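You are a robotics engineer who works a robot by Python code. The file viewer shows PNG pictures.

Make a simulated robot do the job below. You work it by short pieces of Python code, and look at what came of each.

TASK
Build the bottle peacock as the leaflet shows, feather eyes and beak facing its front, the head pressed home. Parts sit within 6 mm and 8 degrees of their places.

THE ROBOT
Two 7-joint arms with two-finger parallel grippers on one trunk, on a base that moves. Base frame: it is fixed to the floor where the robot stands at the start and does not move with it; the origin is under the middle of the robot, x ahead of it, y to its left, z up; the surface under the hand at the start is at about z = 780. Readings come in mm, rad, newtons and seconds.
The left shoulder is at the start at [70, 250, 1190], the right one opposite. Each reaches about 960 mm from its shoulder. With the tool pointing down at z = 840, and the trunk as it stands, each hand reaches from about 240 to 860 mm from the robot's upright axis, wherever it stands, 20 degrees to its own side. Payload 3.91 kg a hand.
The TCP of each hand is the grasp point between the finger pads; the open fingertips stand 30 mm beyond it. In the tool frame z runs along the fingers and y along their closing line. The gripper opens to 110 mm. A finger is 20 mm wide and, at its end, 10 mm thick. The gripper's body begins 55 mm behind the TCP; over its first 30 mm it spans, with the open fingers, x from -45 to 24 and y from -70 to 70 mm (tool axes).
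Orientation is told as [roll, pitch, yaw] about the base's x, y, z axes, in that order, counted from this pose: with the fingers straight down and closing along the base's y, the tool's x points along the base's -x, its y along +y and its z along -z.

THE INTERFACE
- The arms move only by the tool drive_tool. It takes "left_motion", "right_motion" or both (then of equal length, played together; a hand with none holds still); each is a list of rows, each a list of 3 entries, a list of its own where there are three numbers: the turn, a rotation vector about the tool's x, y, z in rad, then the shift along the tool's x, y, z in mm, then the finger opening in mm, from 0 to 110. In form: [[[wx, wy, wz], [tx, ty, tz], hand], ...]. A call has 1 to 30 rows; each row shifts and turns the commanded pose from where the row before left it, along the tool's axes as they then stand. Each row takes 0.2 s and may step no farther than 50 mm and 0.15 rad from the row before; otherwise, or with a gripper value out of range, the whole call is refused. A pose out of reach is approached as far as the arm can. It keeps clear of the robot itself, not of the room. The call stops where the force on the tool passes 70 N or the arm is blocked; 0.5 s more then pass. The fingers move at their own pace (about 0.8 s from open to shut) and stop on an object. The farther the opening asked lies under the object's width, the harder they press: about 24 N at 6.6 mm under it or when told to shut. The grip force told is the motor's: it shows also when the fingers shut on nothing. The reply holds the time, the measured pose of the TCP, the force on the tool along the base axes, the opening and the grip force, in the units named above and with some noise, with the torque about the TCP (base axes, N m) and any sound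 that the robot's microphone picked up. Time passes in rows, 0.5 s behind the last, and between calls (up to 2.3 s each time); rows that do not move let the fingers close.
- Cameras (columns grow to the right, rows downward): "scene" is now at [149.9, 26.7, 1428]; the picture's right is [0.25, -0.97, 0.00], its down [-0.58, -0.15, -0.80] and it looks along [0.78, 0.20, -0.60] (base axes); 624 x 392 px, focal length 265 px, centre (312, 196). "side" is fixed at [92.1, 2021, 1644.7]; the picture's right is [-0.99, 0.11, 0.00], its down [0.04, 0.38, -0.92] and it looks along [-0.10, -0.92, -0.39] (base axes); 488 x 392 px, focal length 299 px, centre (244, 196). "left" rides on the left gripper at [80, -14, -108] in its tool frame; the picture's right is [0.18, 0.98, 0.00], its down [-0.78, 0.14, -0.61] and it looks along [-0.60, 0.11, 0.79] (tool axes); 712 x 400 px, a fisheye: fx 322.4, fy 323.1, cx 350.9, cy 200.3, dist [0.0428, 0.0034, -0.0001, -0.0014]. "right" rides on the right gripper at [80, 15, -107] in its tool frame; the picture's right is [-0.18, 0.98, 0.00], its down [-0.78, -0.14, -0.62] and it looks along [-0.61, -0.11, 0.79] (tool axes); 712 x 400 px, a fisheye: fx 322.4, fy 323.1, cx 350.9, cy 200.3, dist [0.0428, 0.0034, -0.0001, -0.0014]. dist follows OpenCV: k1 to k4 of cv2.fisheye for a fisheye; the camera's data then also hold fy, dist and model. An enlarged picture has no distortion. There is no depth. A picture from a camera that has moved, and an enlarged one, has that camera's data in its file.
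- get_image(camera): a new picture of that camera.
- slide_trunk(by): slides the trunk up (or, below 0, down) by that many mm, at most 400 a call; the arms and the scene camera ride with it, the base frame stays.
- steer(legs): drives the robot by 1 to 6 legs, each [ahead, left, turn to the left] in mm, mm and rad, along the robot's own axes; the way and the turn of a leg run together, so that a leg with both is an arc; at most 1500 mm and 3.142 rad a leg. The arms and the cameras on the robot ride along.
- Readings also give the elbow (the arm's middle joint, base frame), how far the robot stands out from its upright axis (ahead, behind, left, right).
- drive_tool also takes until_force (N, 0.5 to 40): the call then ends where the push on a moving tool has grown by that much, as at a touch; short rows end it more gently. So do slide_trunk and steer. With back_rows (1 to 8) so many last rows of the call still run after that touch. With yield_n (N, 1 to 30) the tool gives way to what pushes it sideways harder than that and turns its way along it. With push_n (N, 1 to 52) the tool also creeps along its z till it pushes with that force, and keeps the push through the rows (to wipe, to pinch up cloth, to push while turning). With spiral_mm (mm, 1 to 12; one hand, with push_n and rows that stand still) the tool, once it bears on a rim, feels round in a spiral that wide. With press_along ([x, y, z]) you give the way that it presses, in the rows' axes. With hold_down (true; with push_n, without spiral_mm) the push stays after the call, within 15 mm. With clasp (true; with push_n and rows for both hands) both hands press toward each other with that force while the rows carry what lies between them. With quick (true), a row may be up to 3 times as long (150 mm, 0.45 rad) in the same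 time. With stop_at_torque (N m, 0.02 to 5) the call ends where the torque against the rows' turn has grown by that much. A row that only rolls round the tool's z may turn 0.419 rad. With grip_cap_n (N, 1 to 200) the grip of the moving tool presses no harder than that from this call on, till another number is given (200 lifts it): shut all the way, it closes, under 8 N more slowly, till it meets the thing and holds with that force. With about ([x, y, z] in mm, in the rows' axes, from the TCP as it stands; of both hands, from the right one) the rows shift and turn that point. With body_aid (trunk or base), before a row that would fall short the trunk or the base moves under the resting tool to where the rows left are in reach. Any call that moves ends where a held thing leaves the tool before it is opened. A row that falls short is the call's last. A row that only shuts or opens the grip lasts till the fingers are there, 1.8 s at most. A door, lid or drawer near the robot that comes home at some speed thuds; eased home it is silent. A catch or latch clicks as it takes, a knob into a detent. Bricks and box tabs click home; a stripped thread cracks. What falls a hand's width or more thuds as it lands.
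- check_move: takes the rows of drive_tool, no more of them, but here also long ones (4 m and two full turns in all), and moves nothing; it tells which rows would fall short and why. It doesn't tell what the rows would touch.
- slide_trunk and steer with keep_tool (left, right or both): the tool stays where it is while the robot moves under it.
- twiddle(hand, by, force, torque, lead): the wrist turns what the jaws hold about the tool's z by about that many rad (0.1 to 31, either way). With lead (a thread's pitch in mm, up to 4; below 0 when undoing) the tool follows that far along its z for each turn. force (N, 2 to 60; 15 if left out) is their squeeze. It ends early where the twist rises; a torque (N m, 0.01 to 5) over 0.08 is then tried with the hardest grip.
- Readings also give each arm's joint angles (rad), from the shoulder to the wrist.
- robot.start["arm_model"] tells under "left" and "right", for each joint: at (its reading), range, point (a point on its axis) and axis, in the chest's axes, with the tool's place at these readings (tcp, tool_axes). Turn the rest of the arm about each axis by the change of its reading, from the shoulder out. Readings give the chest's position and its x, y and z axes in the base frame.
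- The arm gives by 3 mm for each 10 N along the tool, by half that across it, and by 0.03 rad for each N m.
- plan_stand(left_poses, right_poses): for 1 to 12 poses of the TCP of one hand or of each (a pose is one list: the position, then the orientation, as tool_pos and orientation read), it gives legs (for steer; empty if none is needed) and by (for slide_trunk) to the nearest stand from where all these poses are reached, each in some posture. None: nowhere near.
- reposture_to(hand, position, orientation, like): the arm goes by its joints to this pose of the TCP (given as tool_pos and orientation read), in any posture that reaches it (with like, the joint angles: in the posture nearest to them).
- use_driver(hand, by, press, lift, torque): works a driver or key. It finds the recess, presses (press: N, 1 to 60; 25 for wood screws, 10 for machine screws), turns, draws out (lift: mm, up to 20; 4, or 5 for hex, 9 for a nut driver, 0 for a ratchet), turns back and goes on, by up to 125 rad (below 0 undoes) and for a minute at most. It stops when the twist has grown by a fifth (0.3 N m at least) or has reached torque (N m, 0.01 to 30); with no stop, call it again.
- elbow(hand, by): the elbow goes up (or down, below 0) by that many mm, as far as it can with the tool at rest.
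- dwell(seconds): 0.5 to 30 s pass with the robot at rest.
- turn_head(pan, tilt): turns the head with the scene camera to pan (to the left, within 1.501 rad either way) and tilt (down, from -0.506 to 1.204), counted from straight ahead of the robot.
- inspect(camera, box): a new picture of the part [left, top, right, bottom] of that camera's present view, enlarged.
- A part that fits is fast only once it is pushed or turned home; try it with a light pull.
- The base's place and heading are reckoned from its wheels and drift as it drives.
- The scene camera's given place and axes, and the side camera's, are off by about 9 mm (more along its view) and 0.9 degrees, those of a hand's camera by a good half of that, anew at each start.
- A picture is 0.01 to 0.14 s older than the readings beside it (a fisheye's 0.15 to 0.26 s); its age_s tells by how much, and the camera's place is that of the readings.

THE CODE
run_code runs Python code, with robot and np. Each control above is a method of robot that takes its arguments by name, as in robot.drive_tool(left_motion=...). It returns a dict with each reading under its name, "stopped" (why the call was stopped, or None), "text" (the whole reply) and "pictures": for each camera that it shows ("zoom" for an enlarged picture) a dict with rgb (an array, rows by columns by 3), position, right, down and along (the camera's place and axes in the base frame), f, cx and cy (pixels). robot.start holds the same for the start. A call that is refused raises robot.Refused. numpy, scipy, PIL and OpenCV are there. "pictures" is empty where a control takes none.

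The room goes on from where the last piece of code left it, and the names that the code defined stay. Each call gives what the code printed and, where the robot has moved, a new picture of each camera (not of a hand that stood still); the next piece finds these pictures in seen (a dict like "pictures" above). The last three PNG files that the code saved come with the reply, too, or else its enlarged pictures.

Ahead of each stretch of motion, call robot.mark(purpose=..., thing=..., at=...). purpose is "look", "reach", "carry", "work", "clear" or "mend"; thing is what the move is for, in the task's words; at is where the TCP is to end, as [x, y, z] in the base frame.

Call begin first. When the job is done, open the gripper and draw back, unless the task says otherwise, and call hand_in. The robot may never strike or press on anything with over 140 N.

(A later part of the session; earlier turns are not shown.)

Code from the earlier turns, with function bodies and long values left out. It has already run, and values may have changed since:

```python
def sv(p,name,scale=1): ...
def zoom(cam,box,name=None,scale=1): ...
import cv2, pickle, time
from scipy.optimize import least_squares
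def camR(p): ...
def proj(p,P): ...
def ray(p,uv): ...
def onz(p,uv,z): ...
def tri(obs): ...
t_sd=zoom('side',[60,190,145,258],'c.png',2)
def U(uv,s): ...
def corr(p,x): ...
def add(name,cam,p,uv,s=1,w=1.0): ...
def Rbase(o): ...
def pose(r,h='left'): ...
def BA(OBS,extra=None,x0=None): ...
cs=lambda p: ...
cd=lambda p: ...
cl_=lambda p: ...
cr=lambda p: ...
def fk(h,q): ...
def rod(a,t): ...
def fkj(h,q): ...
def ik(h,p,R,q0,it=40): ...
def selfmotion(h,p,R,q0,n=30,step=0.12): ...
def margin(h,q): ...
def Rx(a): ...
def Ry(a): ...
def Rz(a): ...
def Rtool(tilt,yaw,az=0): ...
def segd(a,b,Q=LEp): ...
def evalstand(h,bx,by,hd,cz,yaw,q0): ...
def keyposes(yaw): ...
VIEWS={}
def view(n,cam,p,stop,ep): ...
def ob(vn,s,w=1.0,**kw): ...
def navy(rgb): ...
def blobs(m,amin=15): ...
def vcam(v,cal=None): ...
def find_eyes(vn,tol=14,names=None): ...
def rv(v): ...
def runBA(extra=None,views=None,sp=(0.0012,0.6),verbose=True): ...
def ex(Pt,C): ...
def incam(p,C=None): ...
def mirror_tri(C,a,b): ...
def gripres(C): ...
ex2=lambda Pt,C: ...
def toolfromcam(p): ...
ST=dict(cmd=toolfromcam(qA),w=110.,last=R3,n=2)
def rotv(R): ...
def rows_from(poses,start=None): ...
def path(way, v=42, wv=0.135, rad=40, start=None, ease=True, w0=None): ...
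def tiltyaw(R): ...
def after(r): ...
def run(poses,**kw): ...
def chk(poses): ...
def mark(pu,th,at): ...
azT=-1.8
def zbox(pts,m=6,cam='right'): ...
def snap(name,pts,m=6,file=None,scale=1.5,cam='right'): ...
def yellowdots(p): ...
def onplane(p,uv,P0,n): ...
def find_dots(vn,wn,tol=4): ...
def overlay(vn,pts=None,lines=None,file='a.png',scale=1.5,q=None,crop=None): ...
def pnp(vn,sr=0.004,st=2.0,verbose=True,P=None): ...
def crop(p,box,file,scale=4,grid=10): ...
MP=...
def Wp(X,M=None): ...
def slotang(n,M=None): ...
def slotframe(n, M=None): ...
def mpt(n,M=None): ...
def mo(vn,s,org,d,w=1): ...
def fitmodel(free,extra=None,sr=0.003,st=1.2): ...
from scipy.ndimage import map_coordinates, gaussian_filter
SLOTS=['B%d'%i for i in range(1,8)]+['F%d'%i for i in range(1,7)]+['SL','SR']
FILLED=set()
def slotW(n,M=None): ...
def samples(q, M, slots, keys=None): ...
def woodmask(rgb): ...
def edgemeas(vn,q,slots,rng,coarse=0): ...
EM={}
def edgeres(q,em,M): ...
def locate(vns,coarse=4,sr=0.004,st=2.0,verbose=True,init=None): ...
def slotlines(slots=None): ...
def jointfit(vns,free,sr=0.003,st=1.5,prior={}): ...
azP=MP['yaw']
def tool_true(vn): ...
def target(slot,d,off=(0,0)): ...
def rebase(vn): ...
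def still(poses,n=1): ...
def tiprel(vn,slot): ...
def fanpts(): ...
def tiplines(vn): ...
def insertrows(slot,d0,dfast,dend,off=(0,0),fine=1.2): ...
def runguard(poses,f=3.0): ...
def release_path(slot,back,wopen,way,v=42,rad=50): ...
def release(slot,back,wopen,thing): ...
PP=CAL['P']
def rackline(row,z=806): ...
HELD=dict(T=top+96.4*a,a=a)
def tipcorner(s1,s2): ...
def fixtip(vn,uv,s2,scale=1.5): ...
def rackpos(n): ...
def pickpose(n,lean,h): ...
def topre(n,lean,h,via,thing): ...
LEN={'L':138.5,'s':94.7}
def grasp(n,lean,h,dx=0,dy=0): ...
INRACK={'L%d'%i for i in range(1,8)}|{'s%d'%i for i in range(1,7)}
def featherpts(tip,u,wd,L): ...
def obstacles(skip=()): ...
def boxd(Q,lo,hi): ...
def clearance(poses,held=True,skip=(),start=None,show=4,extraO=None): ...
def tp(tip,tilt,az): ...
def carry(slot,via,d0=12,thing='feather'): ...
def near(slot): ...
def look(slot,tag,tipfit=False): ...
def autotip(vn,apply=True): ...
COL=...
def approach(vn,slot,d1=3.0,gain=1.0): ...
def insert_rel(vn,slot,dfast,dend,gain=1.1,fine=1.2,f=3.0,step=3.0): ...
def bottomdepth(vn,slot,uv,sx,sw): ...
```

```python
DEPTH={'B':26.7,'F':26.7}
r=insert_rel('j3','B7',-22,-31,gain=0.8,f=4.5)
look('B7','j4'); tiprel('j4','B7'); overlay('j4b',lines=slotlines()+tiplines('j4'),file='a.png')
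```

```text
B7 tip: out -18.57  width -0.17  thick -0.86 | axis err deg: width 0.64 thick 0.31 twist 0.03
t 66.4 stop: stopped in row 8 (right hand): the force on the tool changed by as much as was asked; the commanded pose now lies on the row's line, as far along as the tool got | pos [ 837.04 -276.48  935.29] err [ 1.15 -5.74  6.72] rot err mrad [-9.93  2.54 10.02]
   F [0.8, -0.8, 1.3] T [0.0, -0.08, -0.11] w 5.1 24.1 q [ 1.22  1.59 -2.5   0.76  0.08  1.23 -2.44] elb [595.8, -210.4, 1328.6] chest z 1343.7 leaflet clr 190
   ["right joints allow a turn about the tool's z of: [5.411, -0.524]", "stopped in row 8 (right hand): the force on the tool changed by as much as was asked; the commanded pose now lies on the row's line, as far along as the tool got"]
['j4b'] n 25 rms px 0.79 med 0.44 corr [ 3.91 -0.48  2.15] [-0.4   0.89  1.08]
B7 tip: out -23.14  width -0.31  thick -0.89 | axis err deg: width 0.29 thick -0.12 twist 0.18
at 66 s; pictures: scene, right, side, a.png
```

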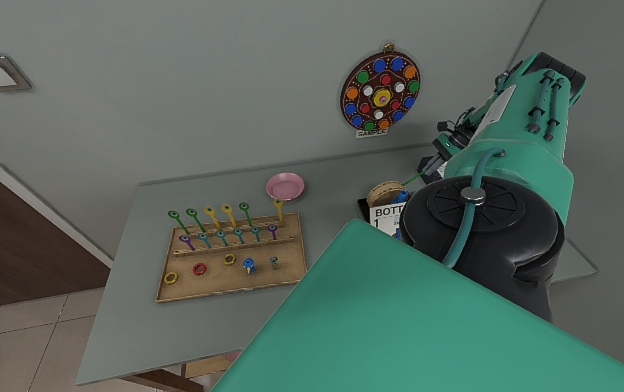

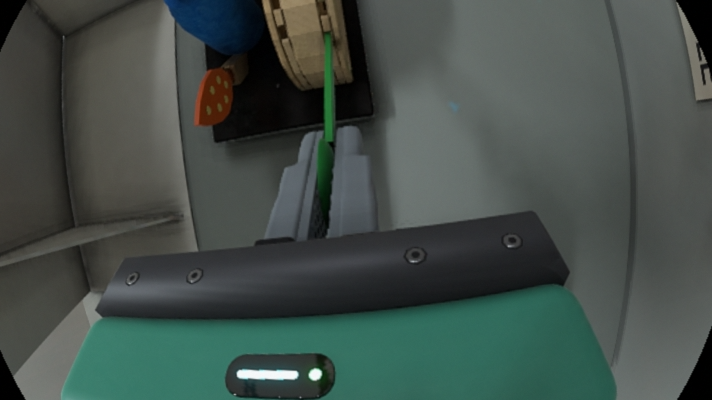

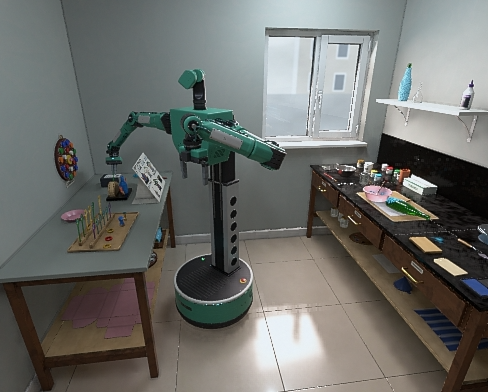

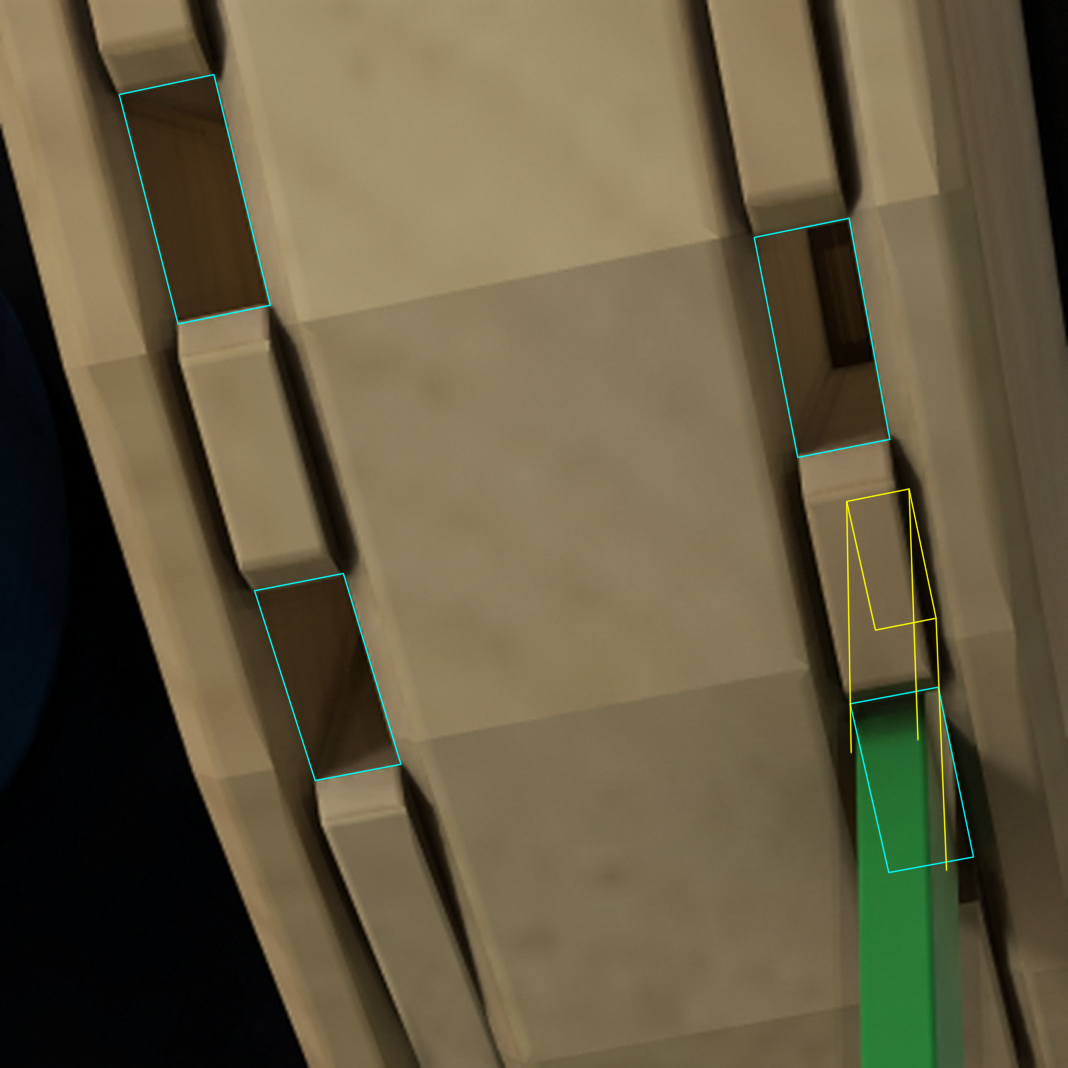

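```python
rebase('j4'); p0,R0=ST['cmd']; c,u,wd,ex_=slotW('B7'); m0=ST['meas']
a=HELD['a']/np.linalg.norm(HELD['a'])
r=run([(p0,R0,0)]*7,push_n=5,press_along=[float(x) for x in a]); print('moved along',(ST['meas'][0]-m0[0])@u)
look('B7','j5'); tiprel('j5','B7')
cS=slotW('SL')[0]; z=snap('j5s',[cS+[0,0,90],cS+[0,100,-30],cS+[90,0,0],cS+[-50,0,0]],2,'c.png',2,'side')
def standshift(z,ref='i4s',box=(20,300,380,375)):
    g=lambda p:cv2.cvtColor(p['rgb'],cv2.COLOR_RGB2GRAY)[box[1]:box[3],box[0]:box[2]].astype(np.float32)
    w=np.eye(2,3,dtype=np.float32); cc,w=cv2.findTransformECC(g(VIEWS[ref]['p']),g(z),w,cv2.MOTION_TRANSLATION); return w[:,2],cc
print(standshift(z), z['f'])
```

```text
t 68.0 stop: None | pos [ 834.84 -275.49  935.66] err [-1.62  1.43  1.33] rot err mrad [-3.47 -1.76 -1.58]
   F [2.2, -4.4, 3.6] T [0.0, -0.13, -0.11] w 5.1 23.6 q [ 1.22  1.6  -2.49  0.77  0.07  1.22 -2.43] elb [596.6, -216.6, 1330.4] chest z 1343.8 leaflet clr 189
   ["right joints allow a turn about the tool's z of: [5.411, -0.524]"]
moved along -0.6048950497982657
['j5b'] n 26 rms px 0.78 med 0.45 corr [1.17 1.39 2.  ] [0.86 1.18 1.15]
B7 tip: out -23.17  width -0.38  thick -0.99 | axis err deg: width 0.13 thick 0.15 twist 0.21
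(array([-0.01, -0.04], dtype=float32), 0.9994150027446528) 4688.8
at 68 s; pictures: scene, side, c.png
```

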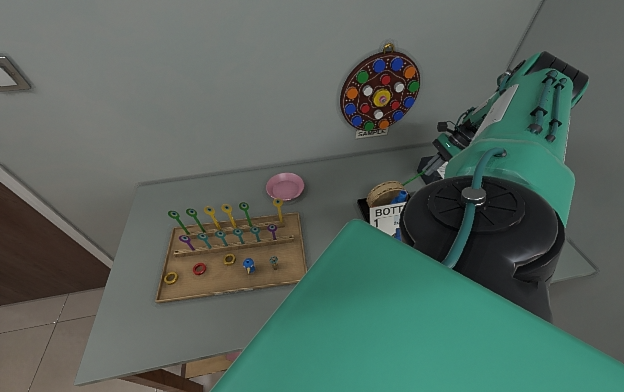

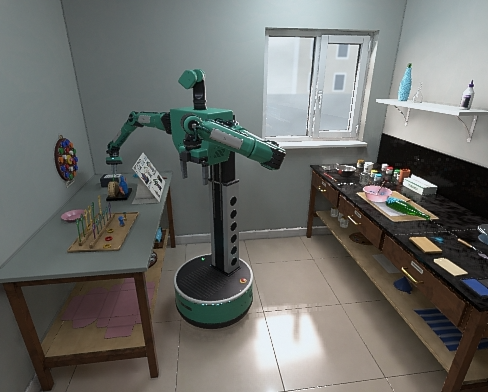

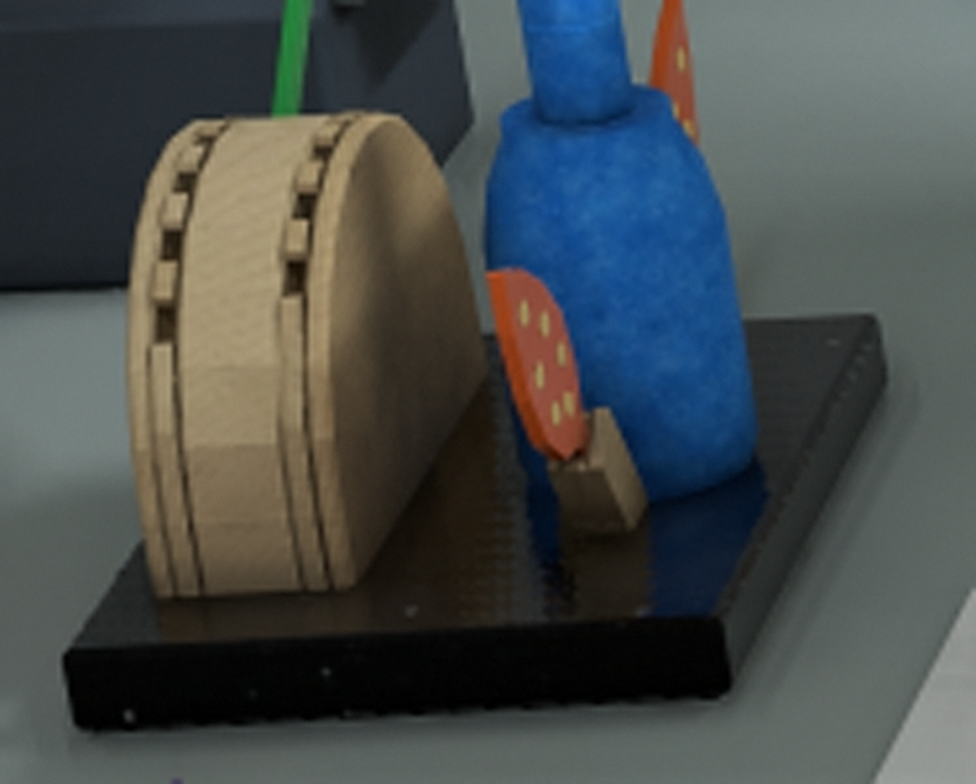

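```python
def topre(n,lean,h,via,thing,w=28):
    pg,Rg=pickpose(n,lean,h); ppre=pg+Rg@[0,0,-(66-h)]+[-2.5,0,0]
    poses=still(path(via+[(ppre+Rg@[0,0,-35],Rg,w),(ppre,Rg,w)],rad=40),1); t=chk(poses); cl=clearance(poses,held=False)
    if 'every row' not in t or cl<5: print('NOT RUN',t); return None
    mark('reach',thing,pg)
    r=run(poses); ST['cmd']=ST['meas']
    e=rackpos(n); vn='pre'+n; snap(vn,[e+[0,0,22],e*[1,1,0]+[0,10,806],e+[0,16,0],e+[0,-16,0]],14)
    overlay(vn,lines=racklines(),pts={'eye':PP[n]},file='b.png')
    return r
def racklines():
    return [np.array([rackpos(n)*[1,1,0]+[0,0,804.8]+Rz(azT)@[a*2.25,b*4.5,0] for a,b in [(1,1),(1,-1),(-1,-1),(-1,1),(1,1)]]) for n in ['L%d'%i for i in range(1,8)]+['s%d'%i for i in range(0,8)]]
rebase('j5'); release('B7',62,18,'long green feather')
c,u,wd,ex_=slotW('B7'); snap('v3',[c,c+u*140,slotW('F5')[0]],12,'a.png'); snap('v3b',near('B7'),10); locate(['v3b'])
r=topre('L7',14,5,[([828,-290,1040],Rtool(-24,-90,azP),22),([795,200,1040],Rtool(10,-90,azT),28)],'long yellow feather')
```

```text
t 69.7 stop: None | pos [ 837.96 -320.55  971.99] err [ 0.34  4.37 -1.55] rot err mrad [-2.85  1.56  1.4 ]
   F [-0.6, 0.9, -1.4] T [-0.03, -0.01, -0.02] w 17.7 0.1 q [ 1.14  1.57 -2.57  0.59  0.23  1.39 -2.49] elb [600.9, -206.4, 1323.9] chest z 1343.7 leaflet clr 207
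   ["right joints allow a turn about the tool's z of: [5.411, -0.524]"]
['v3b'] n 13 rms px 0.54 med 0.55 corr [-2.79 -1.17  3.69] [-0.33  0.49  1.37]
clearance [(17.5, ('tip-', 'L7'), 16), (17.6, ('tip+', 'B7'), 0), (18.9, ('tip-', 'B7'), 0), (23.6, ('tip+', 'L7'), 16)]
t 74.6 stop: None | pos [786.21 274.74 986.74] err [ 1.46  3.18 -0.59] rot err mrad [-0.24  5.36  1.03]
   F [0.2, 0.2, 0.6] T [-0.01, 0.0, 0.04] w 27.9 0.1 q [ 0.91  1.03 -1.12  1.69 -1.95  1.72 -0.19] elb [684.5, -37.6, 1215.5] chest z 1341.9 leaflet clr 183
   ["right joints allow a turn about the tool's z of: [3.316, -2.793]"]
at 75 s; pictures: scene, right, side, a.png, b.png
```

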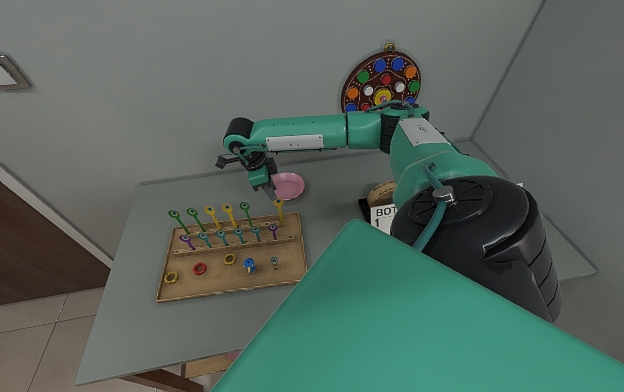

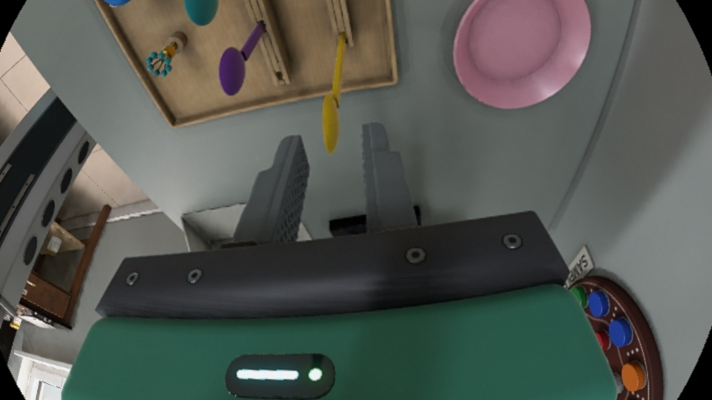

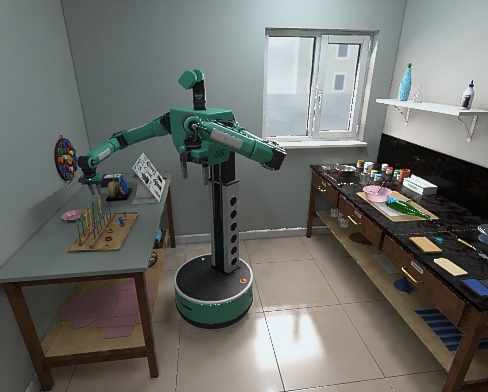

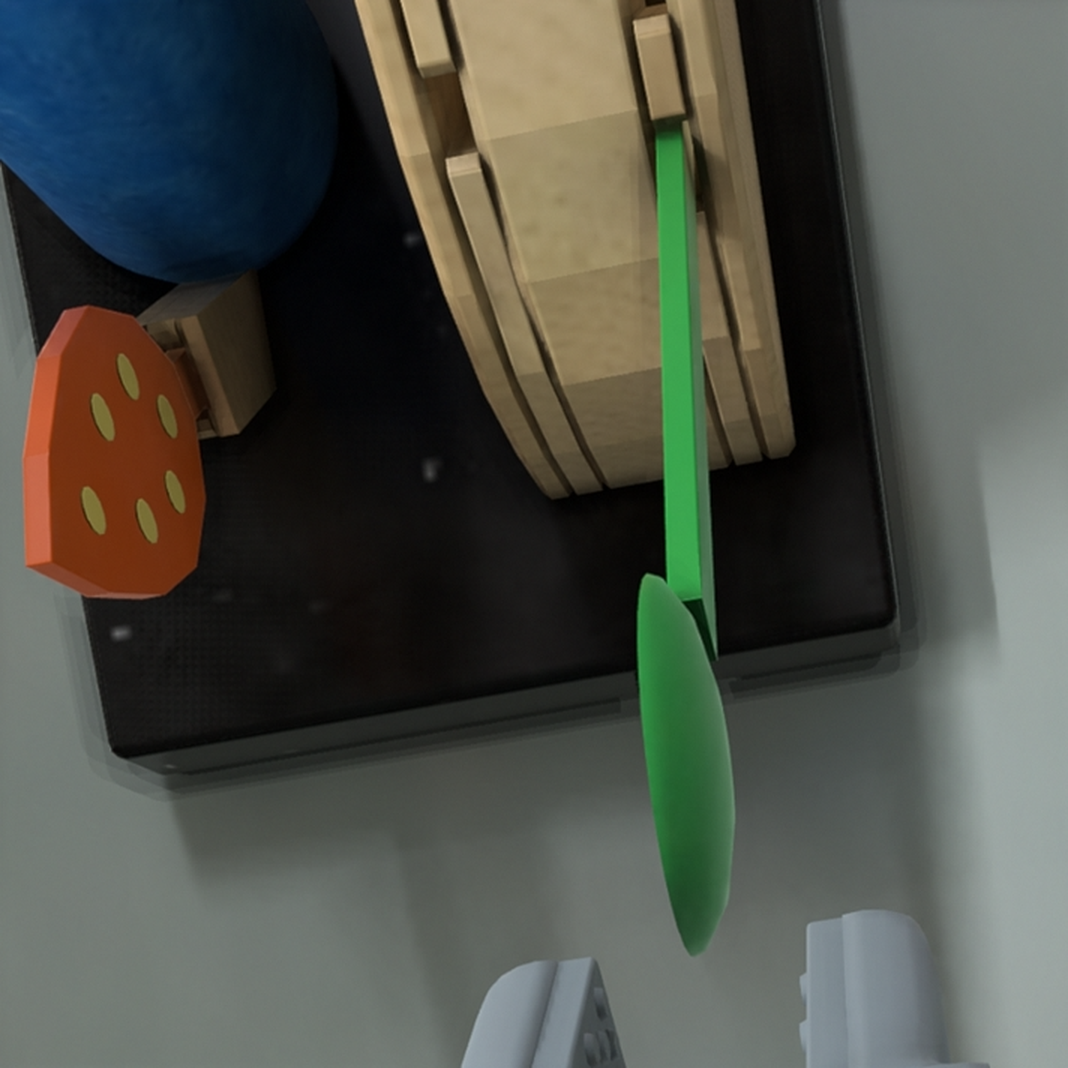

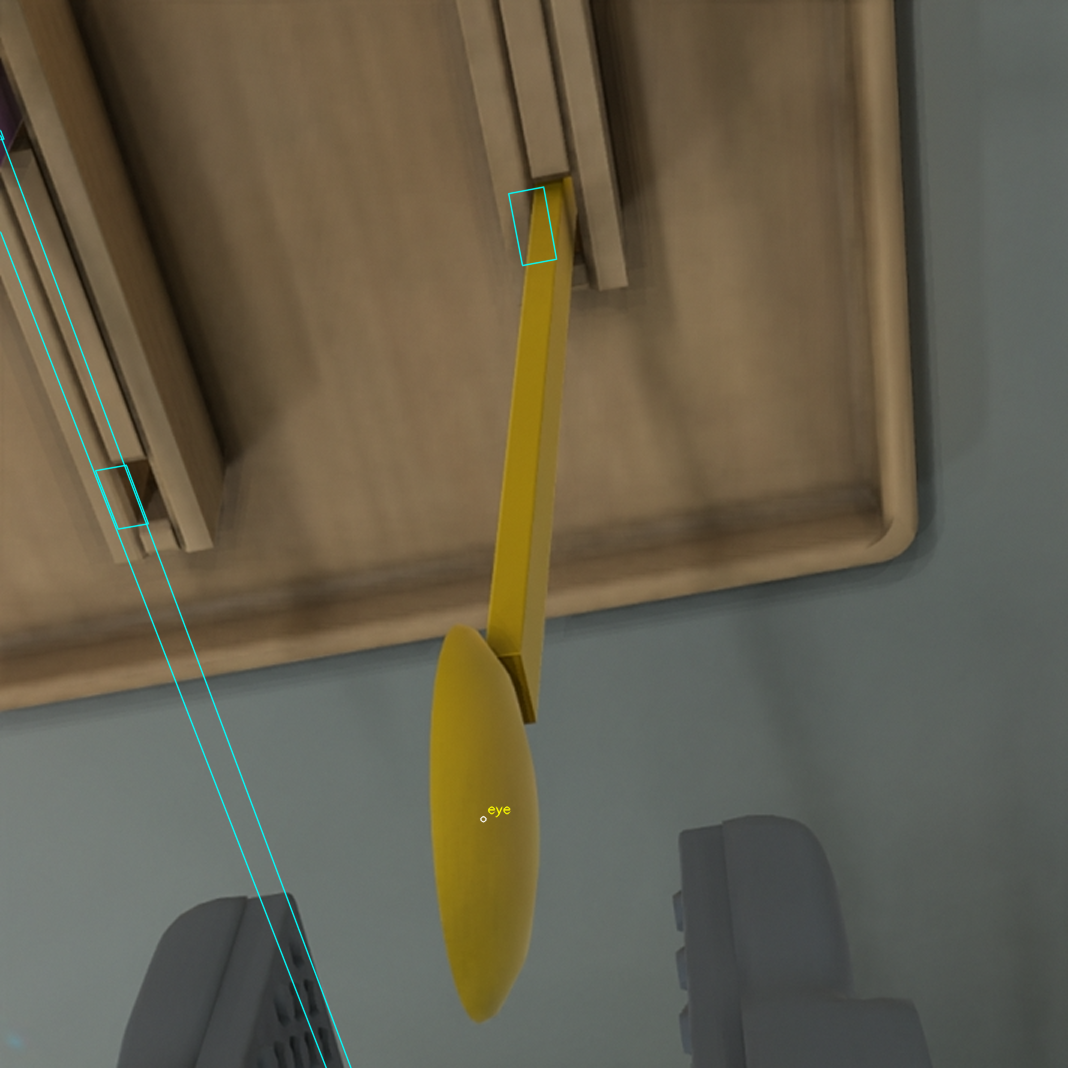

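```python
z=zoom('side',[60,190,145,258])
g=lambda p,b:cv2.cvtColor(p['rgb'],cv2.COLOR_RGB2GRAY)[b[1]:b[3],b[0]:b[2]].astype(np.float32)
for b in [(30,335,360,375),(400,115,470,200)]:
    w=np.eye(2,3,dtype=np.float32); print('tray shift px',cv2.findTransformECC(g(t_sd,b),g(z,b),w,cv2.MOTION_TRANSLATION)[1][:,2])
EY=Rz(azT)@[0,1,0]
def junction(vn,edge,near_,far_,top=None):
    q=vcam(VIEWS[vn]); E=onz(q,U(edge,1.5),804.8); c=E-4.5*EY
    zs=[onplane(q,U(uv,1.5),c+s_*EY,EY)[2] for uv,s_ in [(near_,3.5),(far_,-3.5)]]
    print(vn,'slot',c,'junction z',np.array(zs),'top z',onplane(q,U(top,1.5),c,EY)[2] if top else None)
junction('preL7',(551,180),(523,655),(535,722),(480,1022))
junction('preL6',(511,83),(517,643),(527,694),(490,993))
junction('preL6',(580,420),(590,927),(600,960))
junction('g4',(551,154),(588,749),(597,803))
junction('m3',(791,175),(916,648),(918,665))
q=vcam(VIEWS['v3']); c,u,wd,ex_=slotW('B7')
for sag in (3.5,4.5,5.5):
    a=np.radians(sag); u2=u*np.cos(a)-wd*np.sin(a); w2=wd*np.cos(a)+u*np.sin(a); c2=c-1.0*wd
    print(sag,[round(float((onplane(q,U(uv,1.5),c2+s_*w2,w2)-c2)@u2),1) for uv,s_ in [((703,598),3.5),((717,660),-3.5),((697,955),0)]])
```

```text
tray shift px [-0.17  0.08]
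tray shift px [-1.79  0.49]
preL7 slot [790.14 256.09 804.8 ] junction z [903.89 904.85] top z 949.6925132024759
preL6 slot [789.69 307.27 804.8 ] junction z [904.69 905.31] top z 947.5425388737726
preL6 slot [788.6 255.  804.8] junction z [904.19 904.77] top z None
g4 slot [791.02 308.68 804.8 ] junction z [904.08 904.54] top z None
m3 slot [796.4  566.36 804.8 ] junction z [902.92 899.19] top z None
3.5 [90.3, 91.8, 135.9]
4.5 [88.3, 90.0, 133.9]
5.5 [86.4, 88.2, 132.0]
at 75 s; pictures: 191_zoom.png
```

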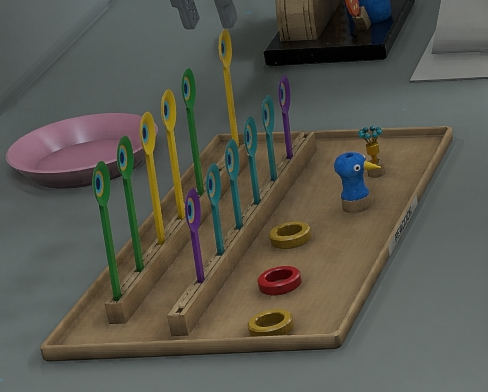

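```python
def tipfromjunction(vn,near_,far_,LJ):
    qi=incam(VIEWS[vn]['p']); a=HELD['a']/np.linalg.norm(HELD['a']); wv=np.cross([0,1.,0],a); o=qi['position']
    vt=tipcorner(1,0)-o; out=[]
    for uv,s_ in [(near_,0),(far_,-7)]:
        if uv is None: continue
        vj=ray(qi,U(uv,1.5))[1]; rhs=LJ*a-s_*wv
        k=np.linalg.solve(np.c_[vt[[0,2]],-vj[[0,2]]],rhs[[0,2]]); out.append(o+k[0]*vt-3.5*wv)
    return np.array(out)
print(HELD, tipfromjunction('g4',(588,749),(597,803),119.7))
for vn in ['j1','j2','j3','j4','j5']:
    print(vn,VIEWS[vn+'b']['p']['f'],len(EM[vn+'b']),sorted({e[0][0] for e in EM[vn+'b']}))
```

```text
{'T': array([ 46.28,  -0.55, 132.47]), 'a': array([0.34, 0.  , 0.94]), 'n': 'L6'} [[ 46.17  -0.65 133.59]
 [ 46.27  -0.56 132.64]]
j1 2656.1 26 ['B6', 'B7', 'F5', 'F6']
j2 2625.4 22 ['B6', 'B7', 'F5', 'F6']
j3 2497.9 26 ['B6', 'F5', 'F6']
j4 2459.4 25 ['B6', 'F5', 'F6']
j5 2440.5 26 ['B6', 'F5', 'F6']
at 75 s; pictures: none, as the robot has not moved
```

```python
def rackpos(n):
    k=int(n[1])
    if n[0]=='L': y=255.6+(7-k)*52.0; x=786.75+(y-255.45)*0.0315; z=923.3
    else: y=283.7+(6-k)*52.0; x=723.35+(y-283.65)*0.0307; z=879.5
    return np.array([x+TRAYSH*(630-y)/430,y,z])
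TRAYSH=2.1
def racklines():
    return [np.array([rackpos(n)*[1,1,0]+[0,0,804.8]+Rz(azT)@[a*2.25,b*4.5,0] for a,b in [(1,1),(1,-1),(-1,-1),(-1,1),(1,1)]]) for n in ['L%d'%i for i in range(1,8)]+['s%d'%i for i in range(0,8)] if abs(rackpos(n)[1]-ST['meas'][0][1])<110]
def colmask(rgb,col):
    A=cv2.GaussianBlur(rgb,(0,0),0.8); hsv=cv2.cvtColor(A,cv2.COLOR_RGB2HSV).astype(float); H,S_=hsv[...,0]*2,hsv[...,1]/255
    m={'green':(H>90)&(H<160)&(S_>0.35),'teal':(H>160)&(H<205)&(S_>0.3),'purple':(H>255)&(H<320)&(S_>0.25),'yellow':(H>40)&(H<62)&(S_>0.74)}[col]&(hsv[...,2]>25)
    return cv2.morphologyEx(m.astype(np.uint8),cv2.MORPH_OPEN,np.ones((5,5)))
def entry(vn,n):
    # where the stem meets the rack: offset of the slot from the map, in this stop's readings
    q=vcam(VIEWS[vn]); m=colmask(VIEWS[vn]['p']['rgb'],COL[n]); e=rackpos(n)*[1,1,0]+[0,0,804.8]+4.5*EY
    uv0=proj(q,e)[0]; ppm=q['f']/((e-q['position'])@q['along']); vs,us=np.nonzero(m); k=np.hypot(us-uv0[0],vs-uv0[1])<8*ppm
    if k.sum()<30: print('entry not seen'); return 0.,0.
    vs,us=vs[k],us[k]; v0=vs.min(); row=(vs>=v0+1.2*ppm)&(vs<=v0+1.8*ppm)
    X=onz(q,(us[row].min(),v0+0.5*ppm),804.8); d=X+[2.25,0,0]-e; print(n,'slot offset',d[:2]); return float(d[0]),float(d[1])
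dx,dy=entry('preL7','L7'); print(np.array([790.14,256.09])-rackpos('L7')[:2])
```

```text
L7 slot offset [1.67 0.61]
[1.56 0.49]
at 75 s; pictures: none, as the robot has not moved
```

```python
def grasp(n,lean,h,dx=0,dy=0,bias=-0.7):
    pg,Rg=pickpose(n,lean,h); pg=pg+[dx+bias,dy,0]
    poses=path([(pg+Rg@[0,0,-12]+[-1,0,0],Rg,24),(pg,Rg,20)],v=20,rad=8)+[(pg,Rg,0)]
    r=run(poses); t,R=ST['meas']; ST['cmd']=ST['meas']
    vn='g'+n; e=rackpos(n); snap(vn,[t+R@[0,0,10],e*[1,1,0]+[0,10,800],t+R@[20,0,20]],10)
    ddx,ddy=entry(vn,n)
    tipw=rackpos(n)+[ddx,ddy,-LEN[n[0]]]
    HELD.clear(); HELD.update(T=R.T@(tipw-t),a=R.T@[0,0,-1.],n=n); print('y off %.2f'%HELD['T'][1]); HELD['T'][1]=-0.5; HELD['a'][1]=0; print('held',HELD)
    ok=4.0<r['right_width']<6.5
    if ok: INRACK.discard(n)
    return ok
def carrylook(slot,via,thing,tag):
    r=carry(slot,via,thing=thing)
    if r:
        look(slot,tag); autotip(tag); tiprel(tag,slot); overlay(tag,lines=slotlines([slot])+tiplines(tag),file='a.png'); overlay(tag+'b',lines=slotlines([s_ for s_ in SLOTS if abs(slotang(s_)-slotang(slot))<45] if False else None),file='b.png')
    return r
def near(slot):
    c=[s_ for s_ in SLOTS if s_[0]!='S' and -20<slotang(s_)-slotang(slot)<45]
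    return [slotW(s_)[0] for s_ in c]+[slotW(slot)[0]+[-45,0,0],slotW(slot)[0]+[20,0,0]]
if grasp('L7',14,5,dx,dy):
    p0,R0=ST['cmd']; tip0=p0+R0@HELD['T']
    carrylook('B6',[tp(tip0+[6,-25,110],0,azT),tp([828,-100,945],-22,azP)],'long yellow feather','k1')
```

```text
t 76.5 stop: None | pos [786.78 257.17 929.06] err [-2.82 -0.25  0.91] rot err mrad [ 0.08 -8.59  0.92]
   F [1.3, -0.4, 0.2] T [0.0, -0.2, -0.03] w 4.7 23.9 q [ 0.83  1.03 -1.16  1.64 -2.01  1.59 -0.21] elb [679.5, -46.9, 1199.6] chest z 1341.9 leaflet clr 161
   ["right joints allow a turn about the tool's z of: [3.316, -2.793]"]
L7 slot offset [ 0.54 -0.38]
y off 1.16
held {'T': array([ 33.04,  -0.5 , 140.46]), 'a': array([0.24, 0.  , 0.97]), 'n': 'L7'}
22
clearance [(10.4, ('part', 'fan'), 19), (20.3, ('part', 'B7'), 20), (30.1, ('tip-', 'B7'), 19), (30.2, ('tip+', 'B7'), 19)]
t 82.0 stop: None | pos [ 835.5  -257.93 1002.19] err [-0.72 -0.65 -2.12] rot err mrad [-1.24  7.89  3.87]
   F [0.5, 0.0, 0.2] T [0.0, 0.01, -0.01] w 4.9 23.5 q [ 1.04  1.85 -1.83  1.13 -0.64  1.08 -1.98] elb [537.2, -256.1, 1383.8] chest z 1341.5 leaflet clr 234
   ["right joints allow a turn about the tool's z of: [5.236, -1.047]"]
['k1b'] n 46 rms px 0.75 med 0.20 corr [ 3.06 -1.22  0.5 ] [0.63 1.74 0.49]
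tip shift w 0.12 y -0.43, fit px 2.0
B6 tip: out 11.39  width -2.50  thick -2.17 | axis err deg: width 0.13 thick -0.49 twist -0.14
at 82 s; pictures: scene, right, side, a.png, b.png
```

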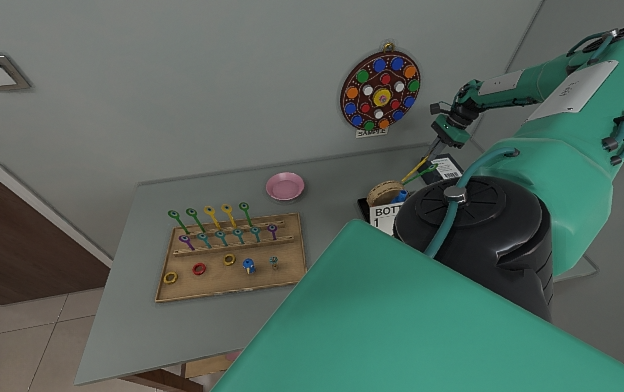

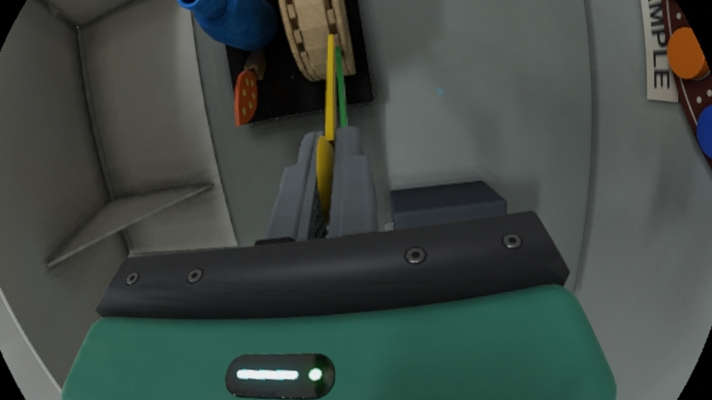

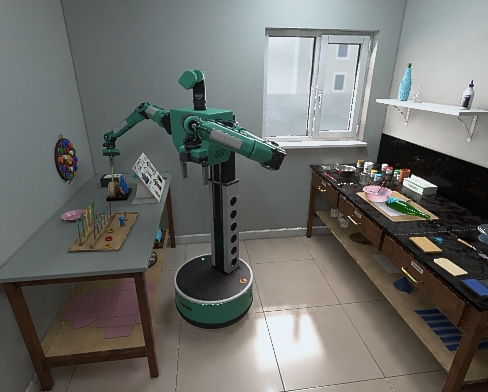

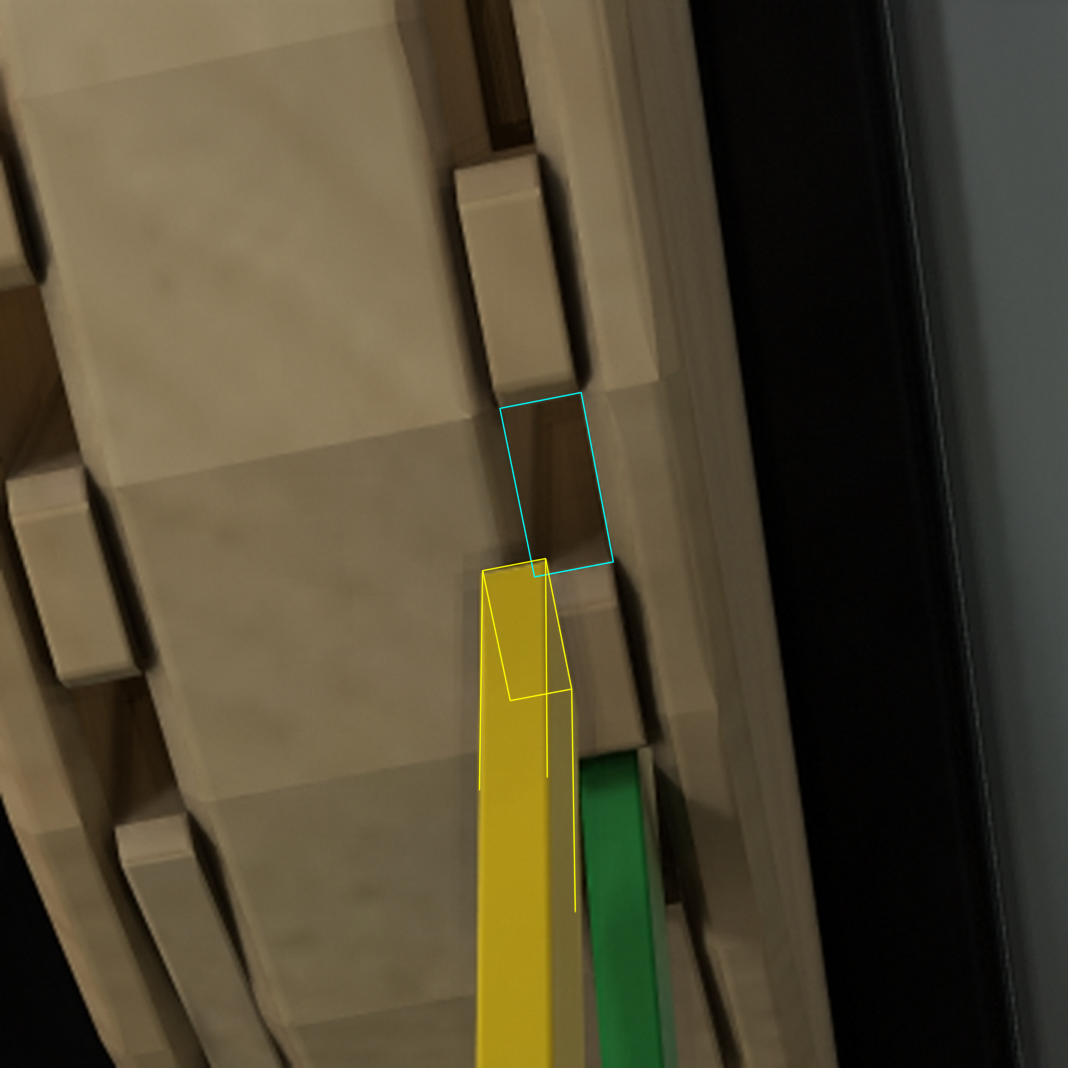

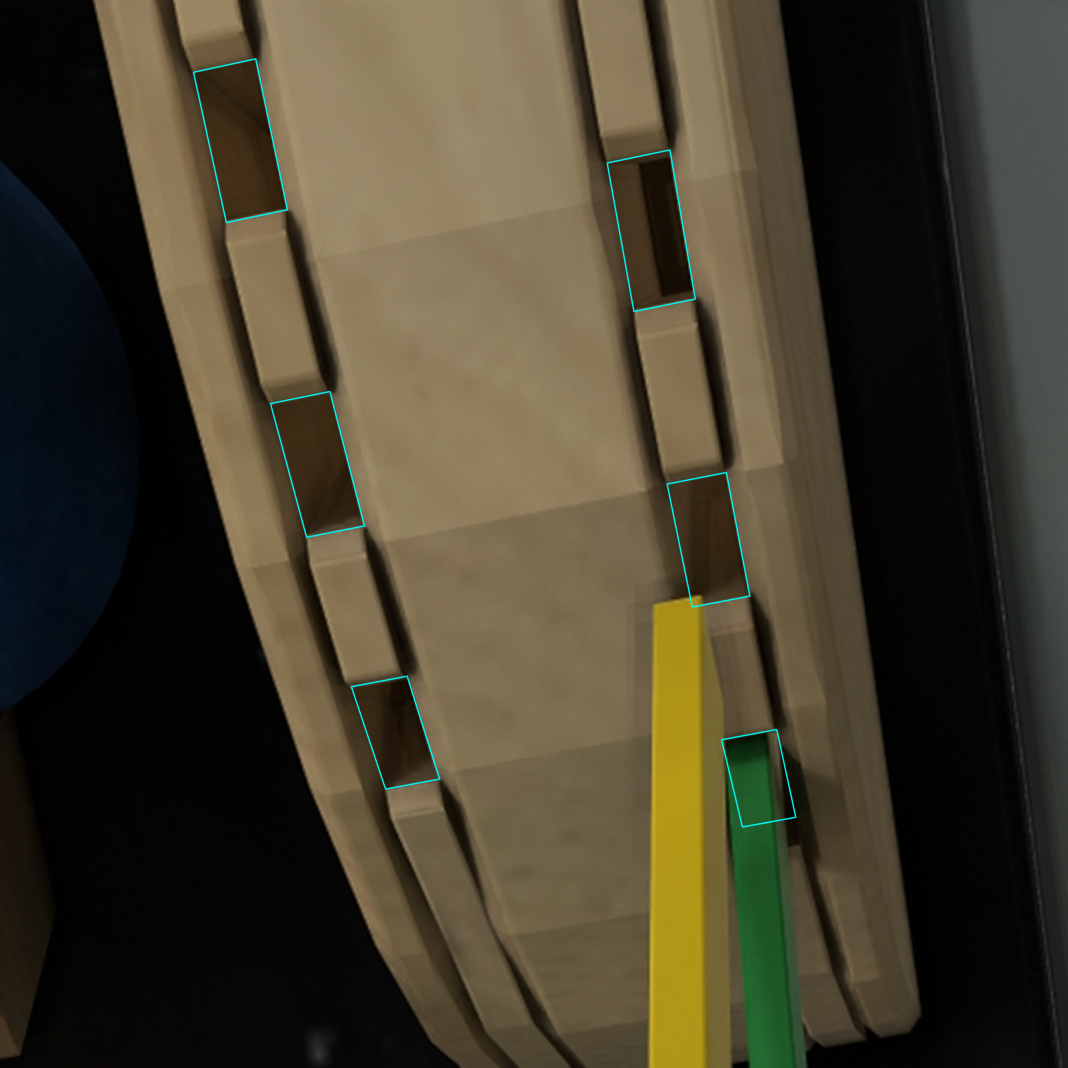

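```python
def sceneeyes(tag,file='c.png'):
    c0=Wp([72,0,MP['zc']])
    snap(tag,[c0+[0,175,100],c0+[0,-175,100],c0+[0,0,200],c0+[-60,0,0]],2,file,2,'scene'); snap(tag+'f',[c0+[0,75,0],c0+[0,-75,0],c0+[0,0,75]],3,None,2,'scene')
    locate([tag+'f'],coarse=4); q=vcam(VIEWS[tag]); bl=blobs(navy(VIEWS[tag]['p']['rgb']),8)
    for s_ in sorted(FILLED):
        if s_[0]=='S': continue
        c,u,wd,ex_=slotW(s_); L=LEN['L' if s_[0]=='B' else 's']; e=c+u*(L-25); uv=proj(q,e)[0]
        d=[(np.linalg.norm(b[0]-uv),i) for i,b in enumerate(bl)]
        if d and min(d)[0]<22*q['f']/900:
            X=onplane(q,bl[min(d)[1]][0],c+0.8*ex_,ex_)-c; print(s_,'eye: depth %.1f, lean %.1f deg'%(L-np.hypot(X@u,X@wd),np.degrees(np.arctan2(X@wd,X@u))),'area',bl[min(d)[1]][1][4])
sceneeyes('k1s')
mark('work','long yellow feather',target('B6',-25)[0])
approach('k1','B6'); look('B6','k2'); autotip('k2'); tiprel('k2','B6'); overlay('k2',lines=slotlines(['B6'])+tiplines('k2'),file='a.png')
```

```text
['k1sf'] n 65 rms px 0.33 med 0.14 corr [-0.57 -1.75  0.26] [ 0.29 -0.26  0.3 ]
B7 eye: depth 24.8, lean -2.0 deg area 59
B6 tip: out 11.39  width -2.50  thick -2.17 | axis err deg: width 0.13 thick -0.49 twist -0.14
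t 82.8 stop: None | pos [ 837.21 -252.    995.69] err [-0.5   0.55 -0.91] rot err mrad [-5.33 -0.47 -0.71]
   F [0.0, -0.7, -0.1] T [0.03, -0.02, 0.0] w 4.9 24.2 q [ 1.04  1.83 -1.84  1.13 -0.64  1.07 -1.97] elb [539.7, -252.8, 1384.1] chest z 1341.5 leaflet clr 232
   ["right joints allow a turn about the tool's z of: [5.236, -1.047]"]
['k2b'] n 41 rms px 0.43 med 0.25 corr [ 6.16 -1.54  0.71] [ 0.99  1.33 -0.55]
tip shift w -0.04 y -0.22, fit px 0.9
B6 tip: out 2.74  width 0.07  thick 0.27 | axis err deg: width 0.18 thick -0.42 twist -0.24
at 83 s; pictures: scene, right, side, c.png, a.png
```

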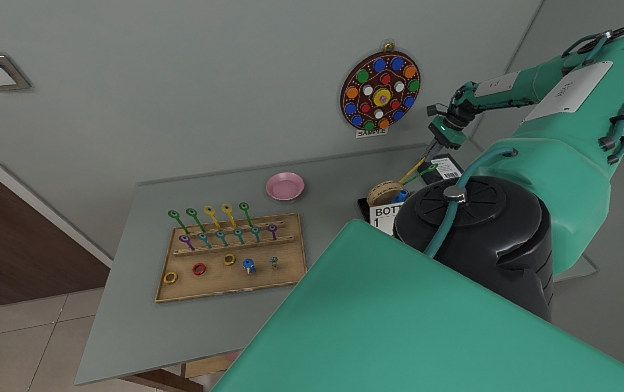

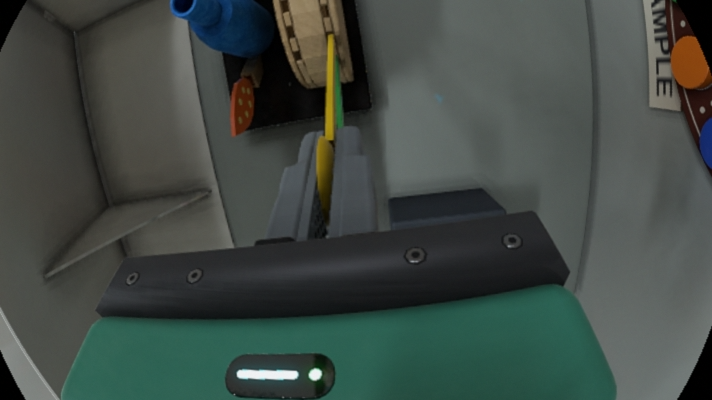

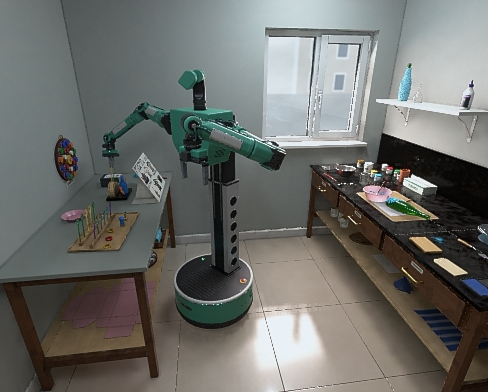

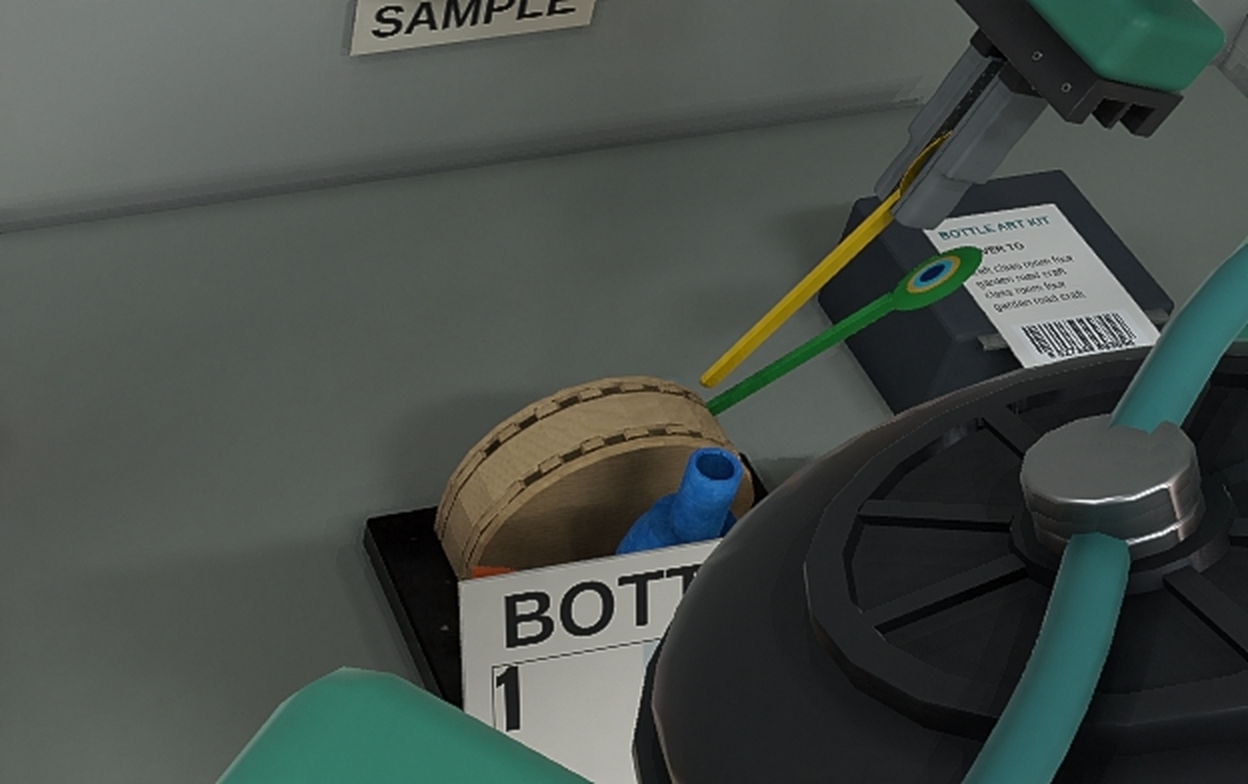

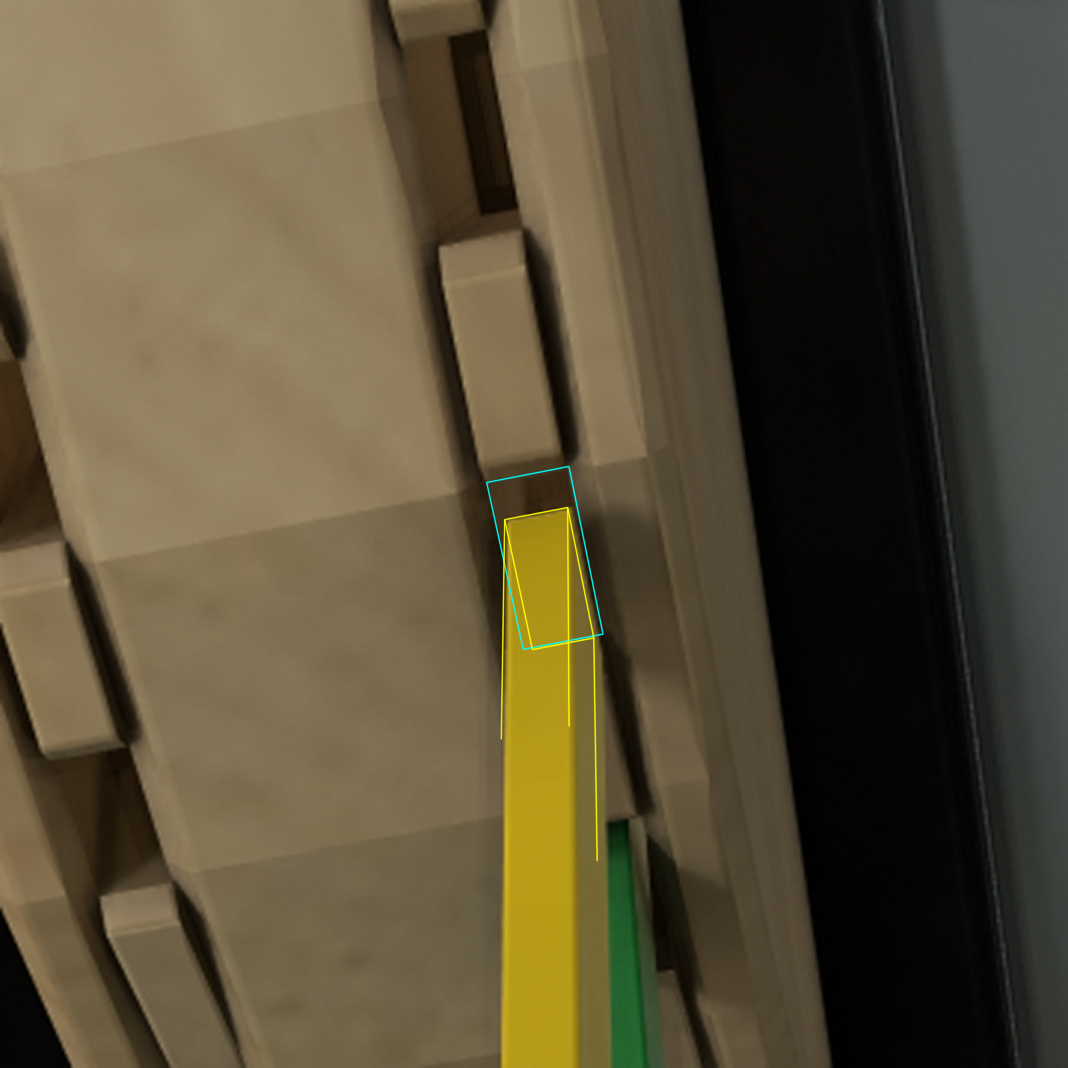

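```python
HELD['T'][1]+=0.2
r=insert_rel('k2','B6',-19,-31,f=4.0)
FILLED.add('B6'); look('B6','k3'); tiprel('k3','B6'); overlay('k3b',lines=slotlines()+tiplines('k3'),file='a.png')
```

```text
B6 tip: out 2.74  width 0.07  thick 0.47 | axis err deg: width 0.18 thick -0.42 twist -0.24
t 86.8 stop: stopped in row 17 (right hand): the force on the tool changed by as much as was asked; the commanded pose now lies on the row's line, as far along as the tool got | pos [ 837.41 -236.54  974.46] err [ 0.7  -3.59  7.08] rot err mrad [-2.47  0.6   2.74]
   F [-0.2, -0.6, 0.8] T [-0.05, 0.03, -0.02] w 4.9 24.0 q [ 1.03  1.8  -1.88  1.14 -0.61  1.01 -1.98] elb [545.6, -248.3, 1375.8] chest z 1341.5 leaflet clr 219
   ["right joints allow a turn about the tool's z of: [5.236, -1.047]", "stopped in row 17 (right hand): the force on the tool changed by as much as was asked; the commanded pose now lies on the row's line, as far along as the tool got"]
['k3b'] n 46 rms px 0.54 med 0.30 corr [ 2.58 -1.34  2.62] [-0.25 -0.07  0.84]
B6 tip: out -25.15  width 0.64  thick -0.00 | axis err deg: width 0.17 thick -0.45 twist -0.29
at 87 s; pictures: scene, right, side, a.png
```

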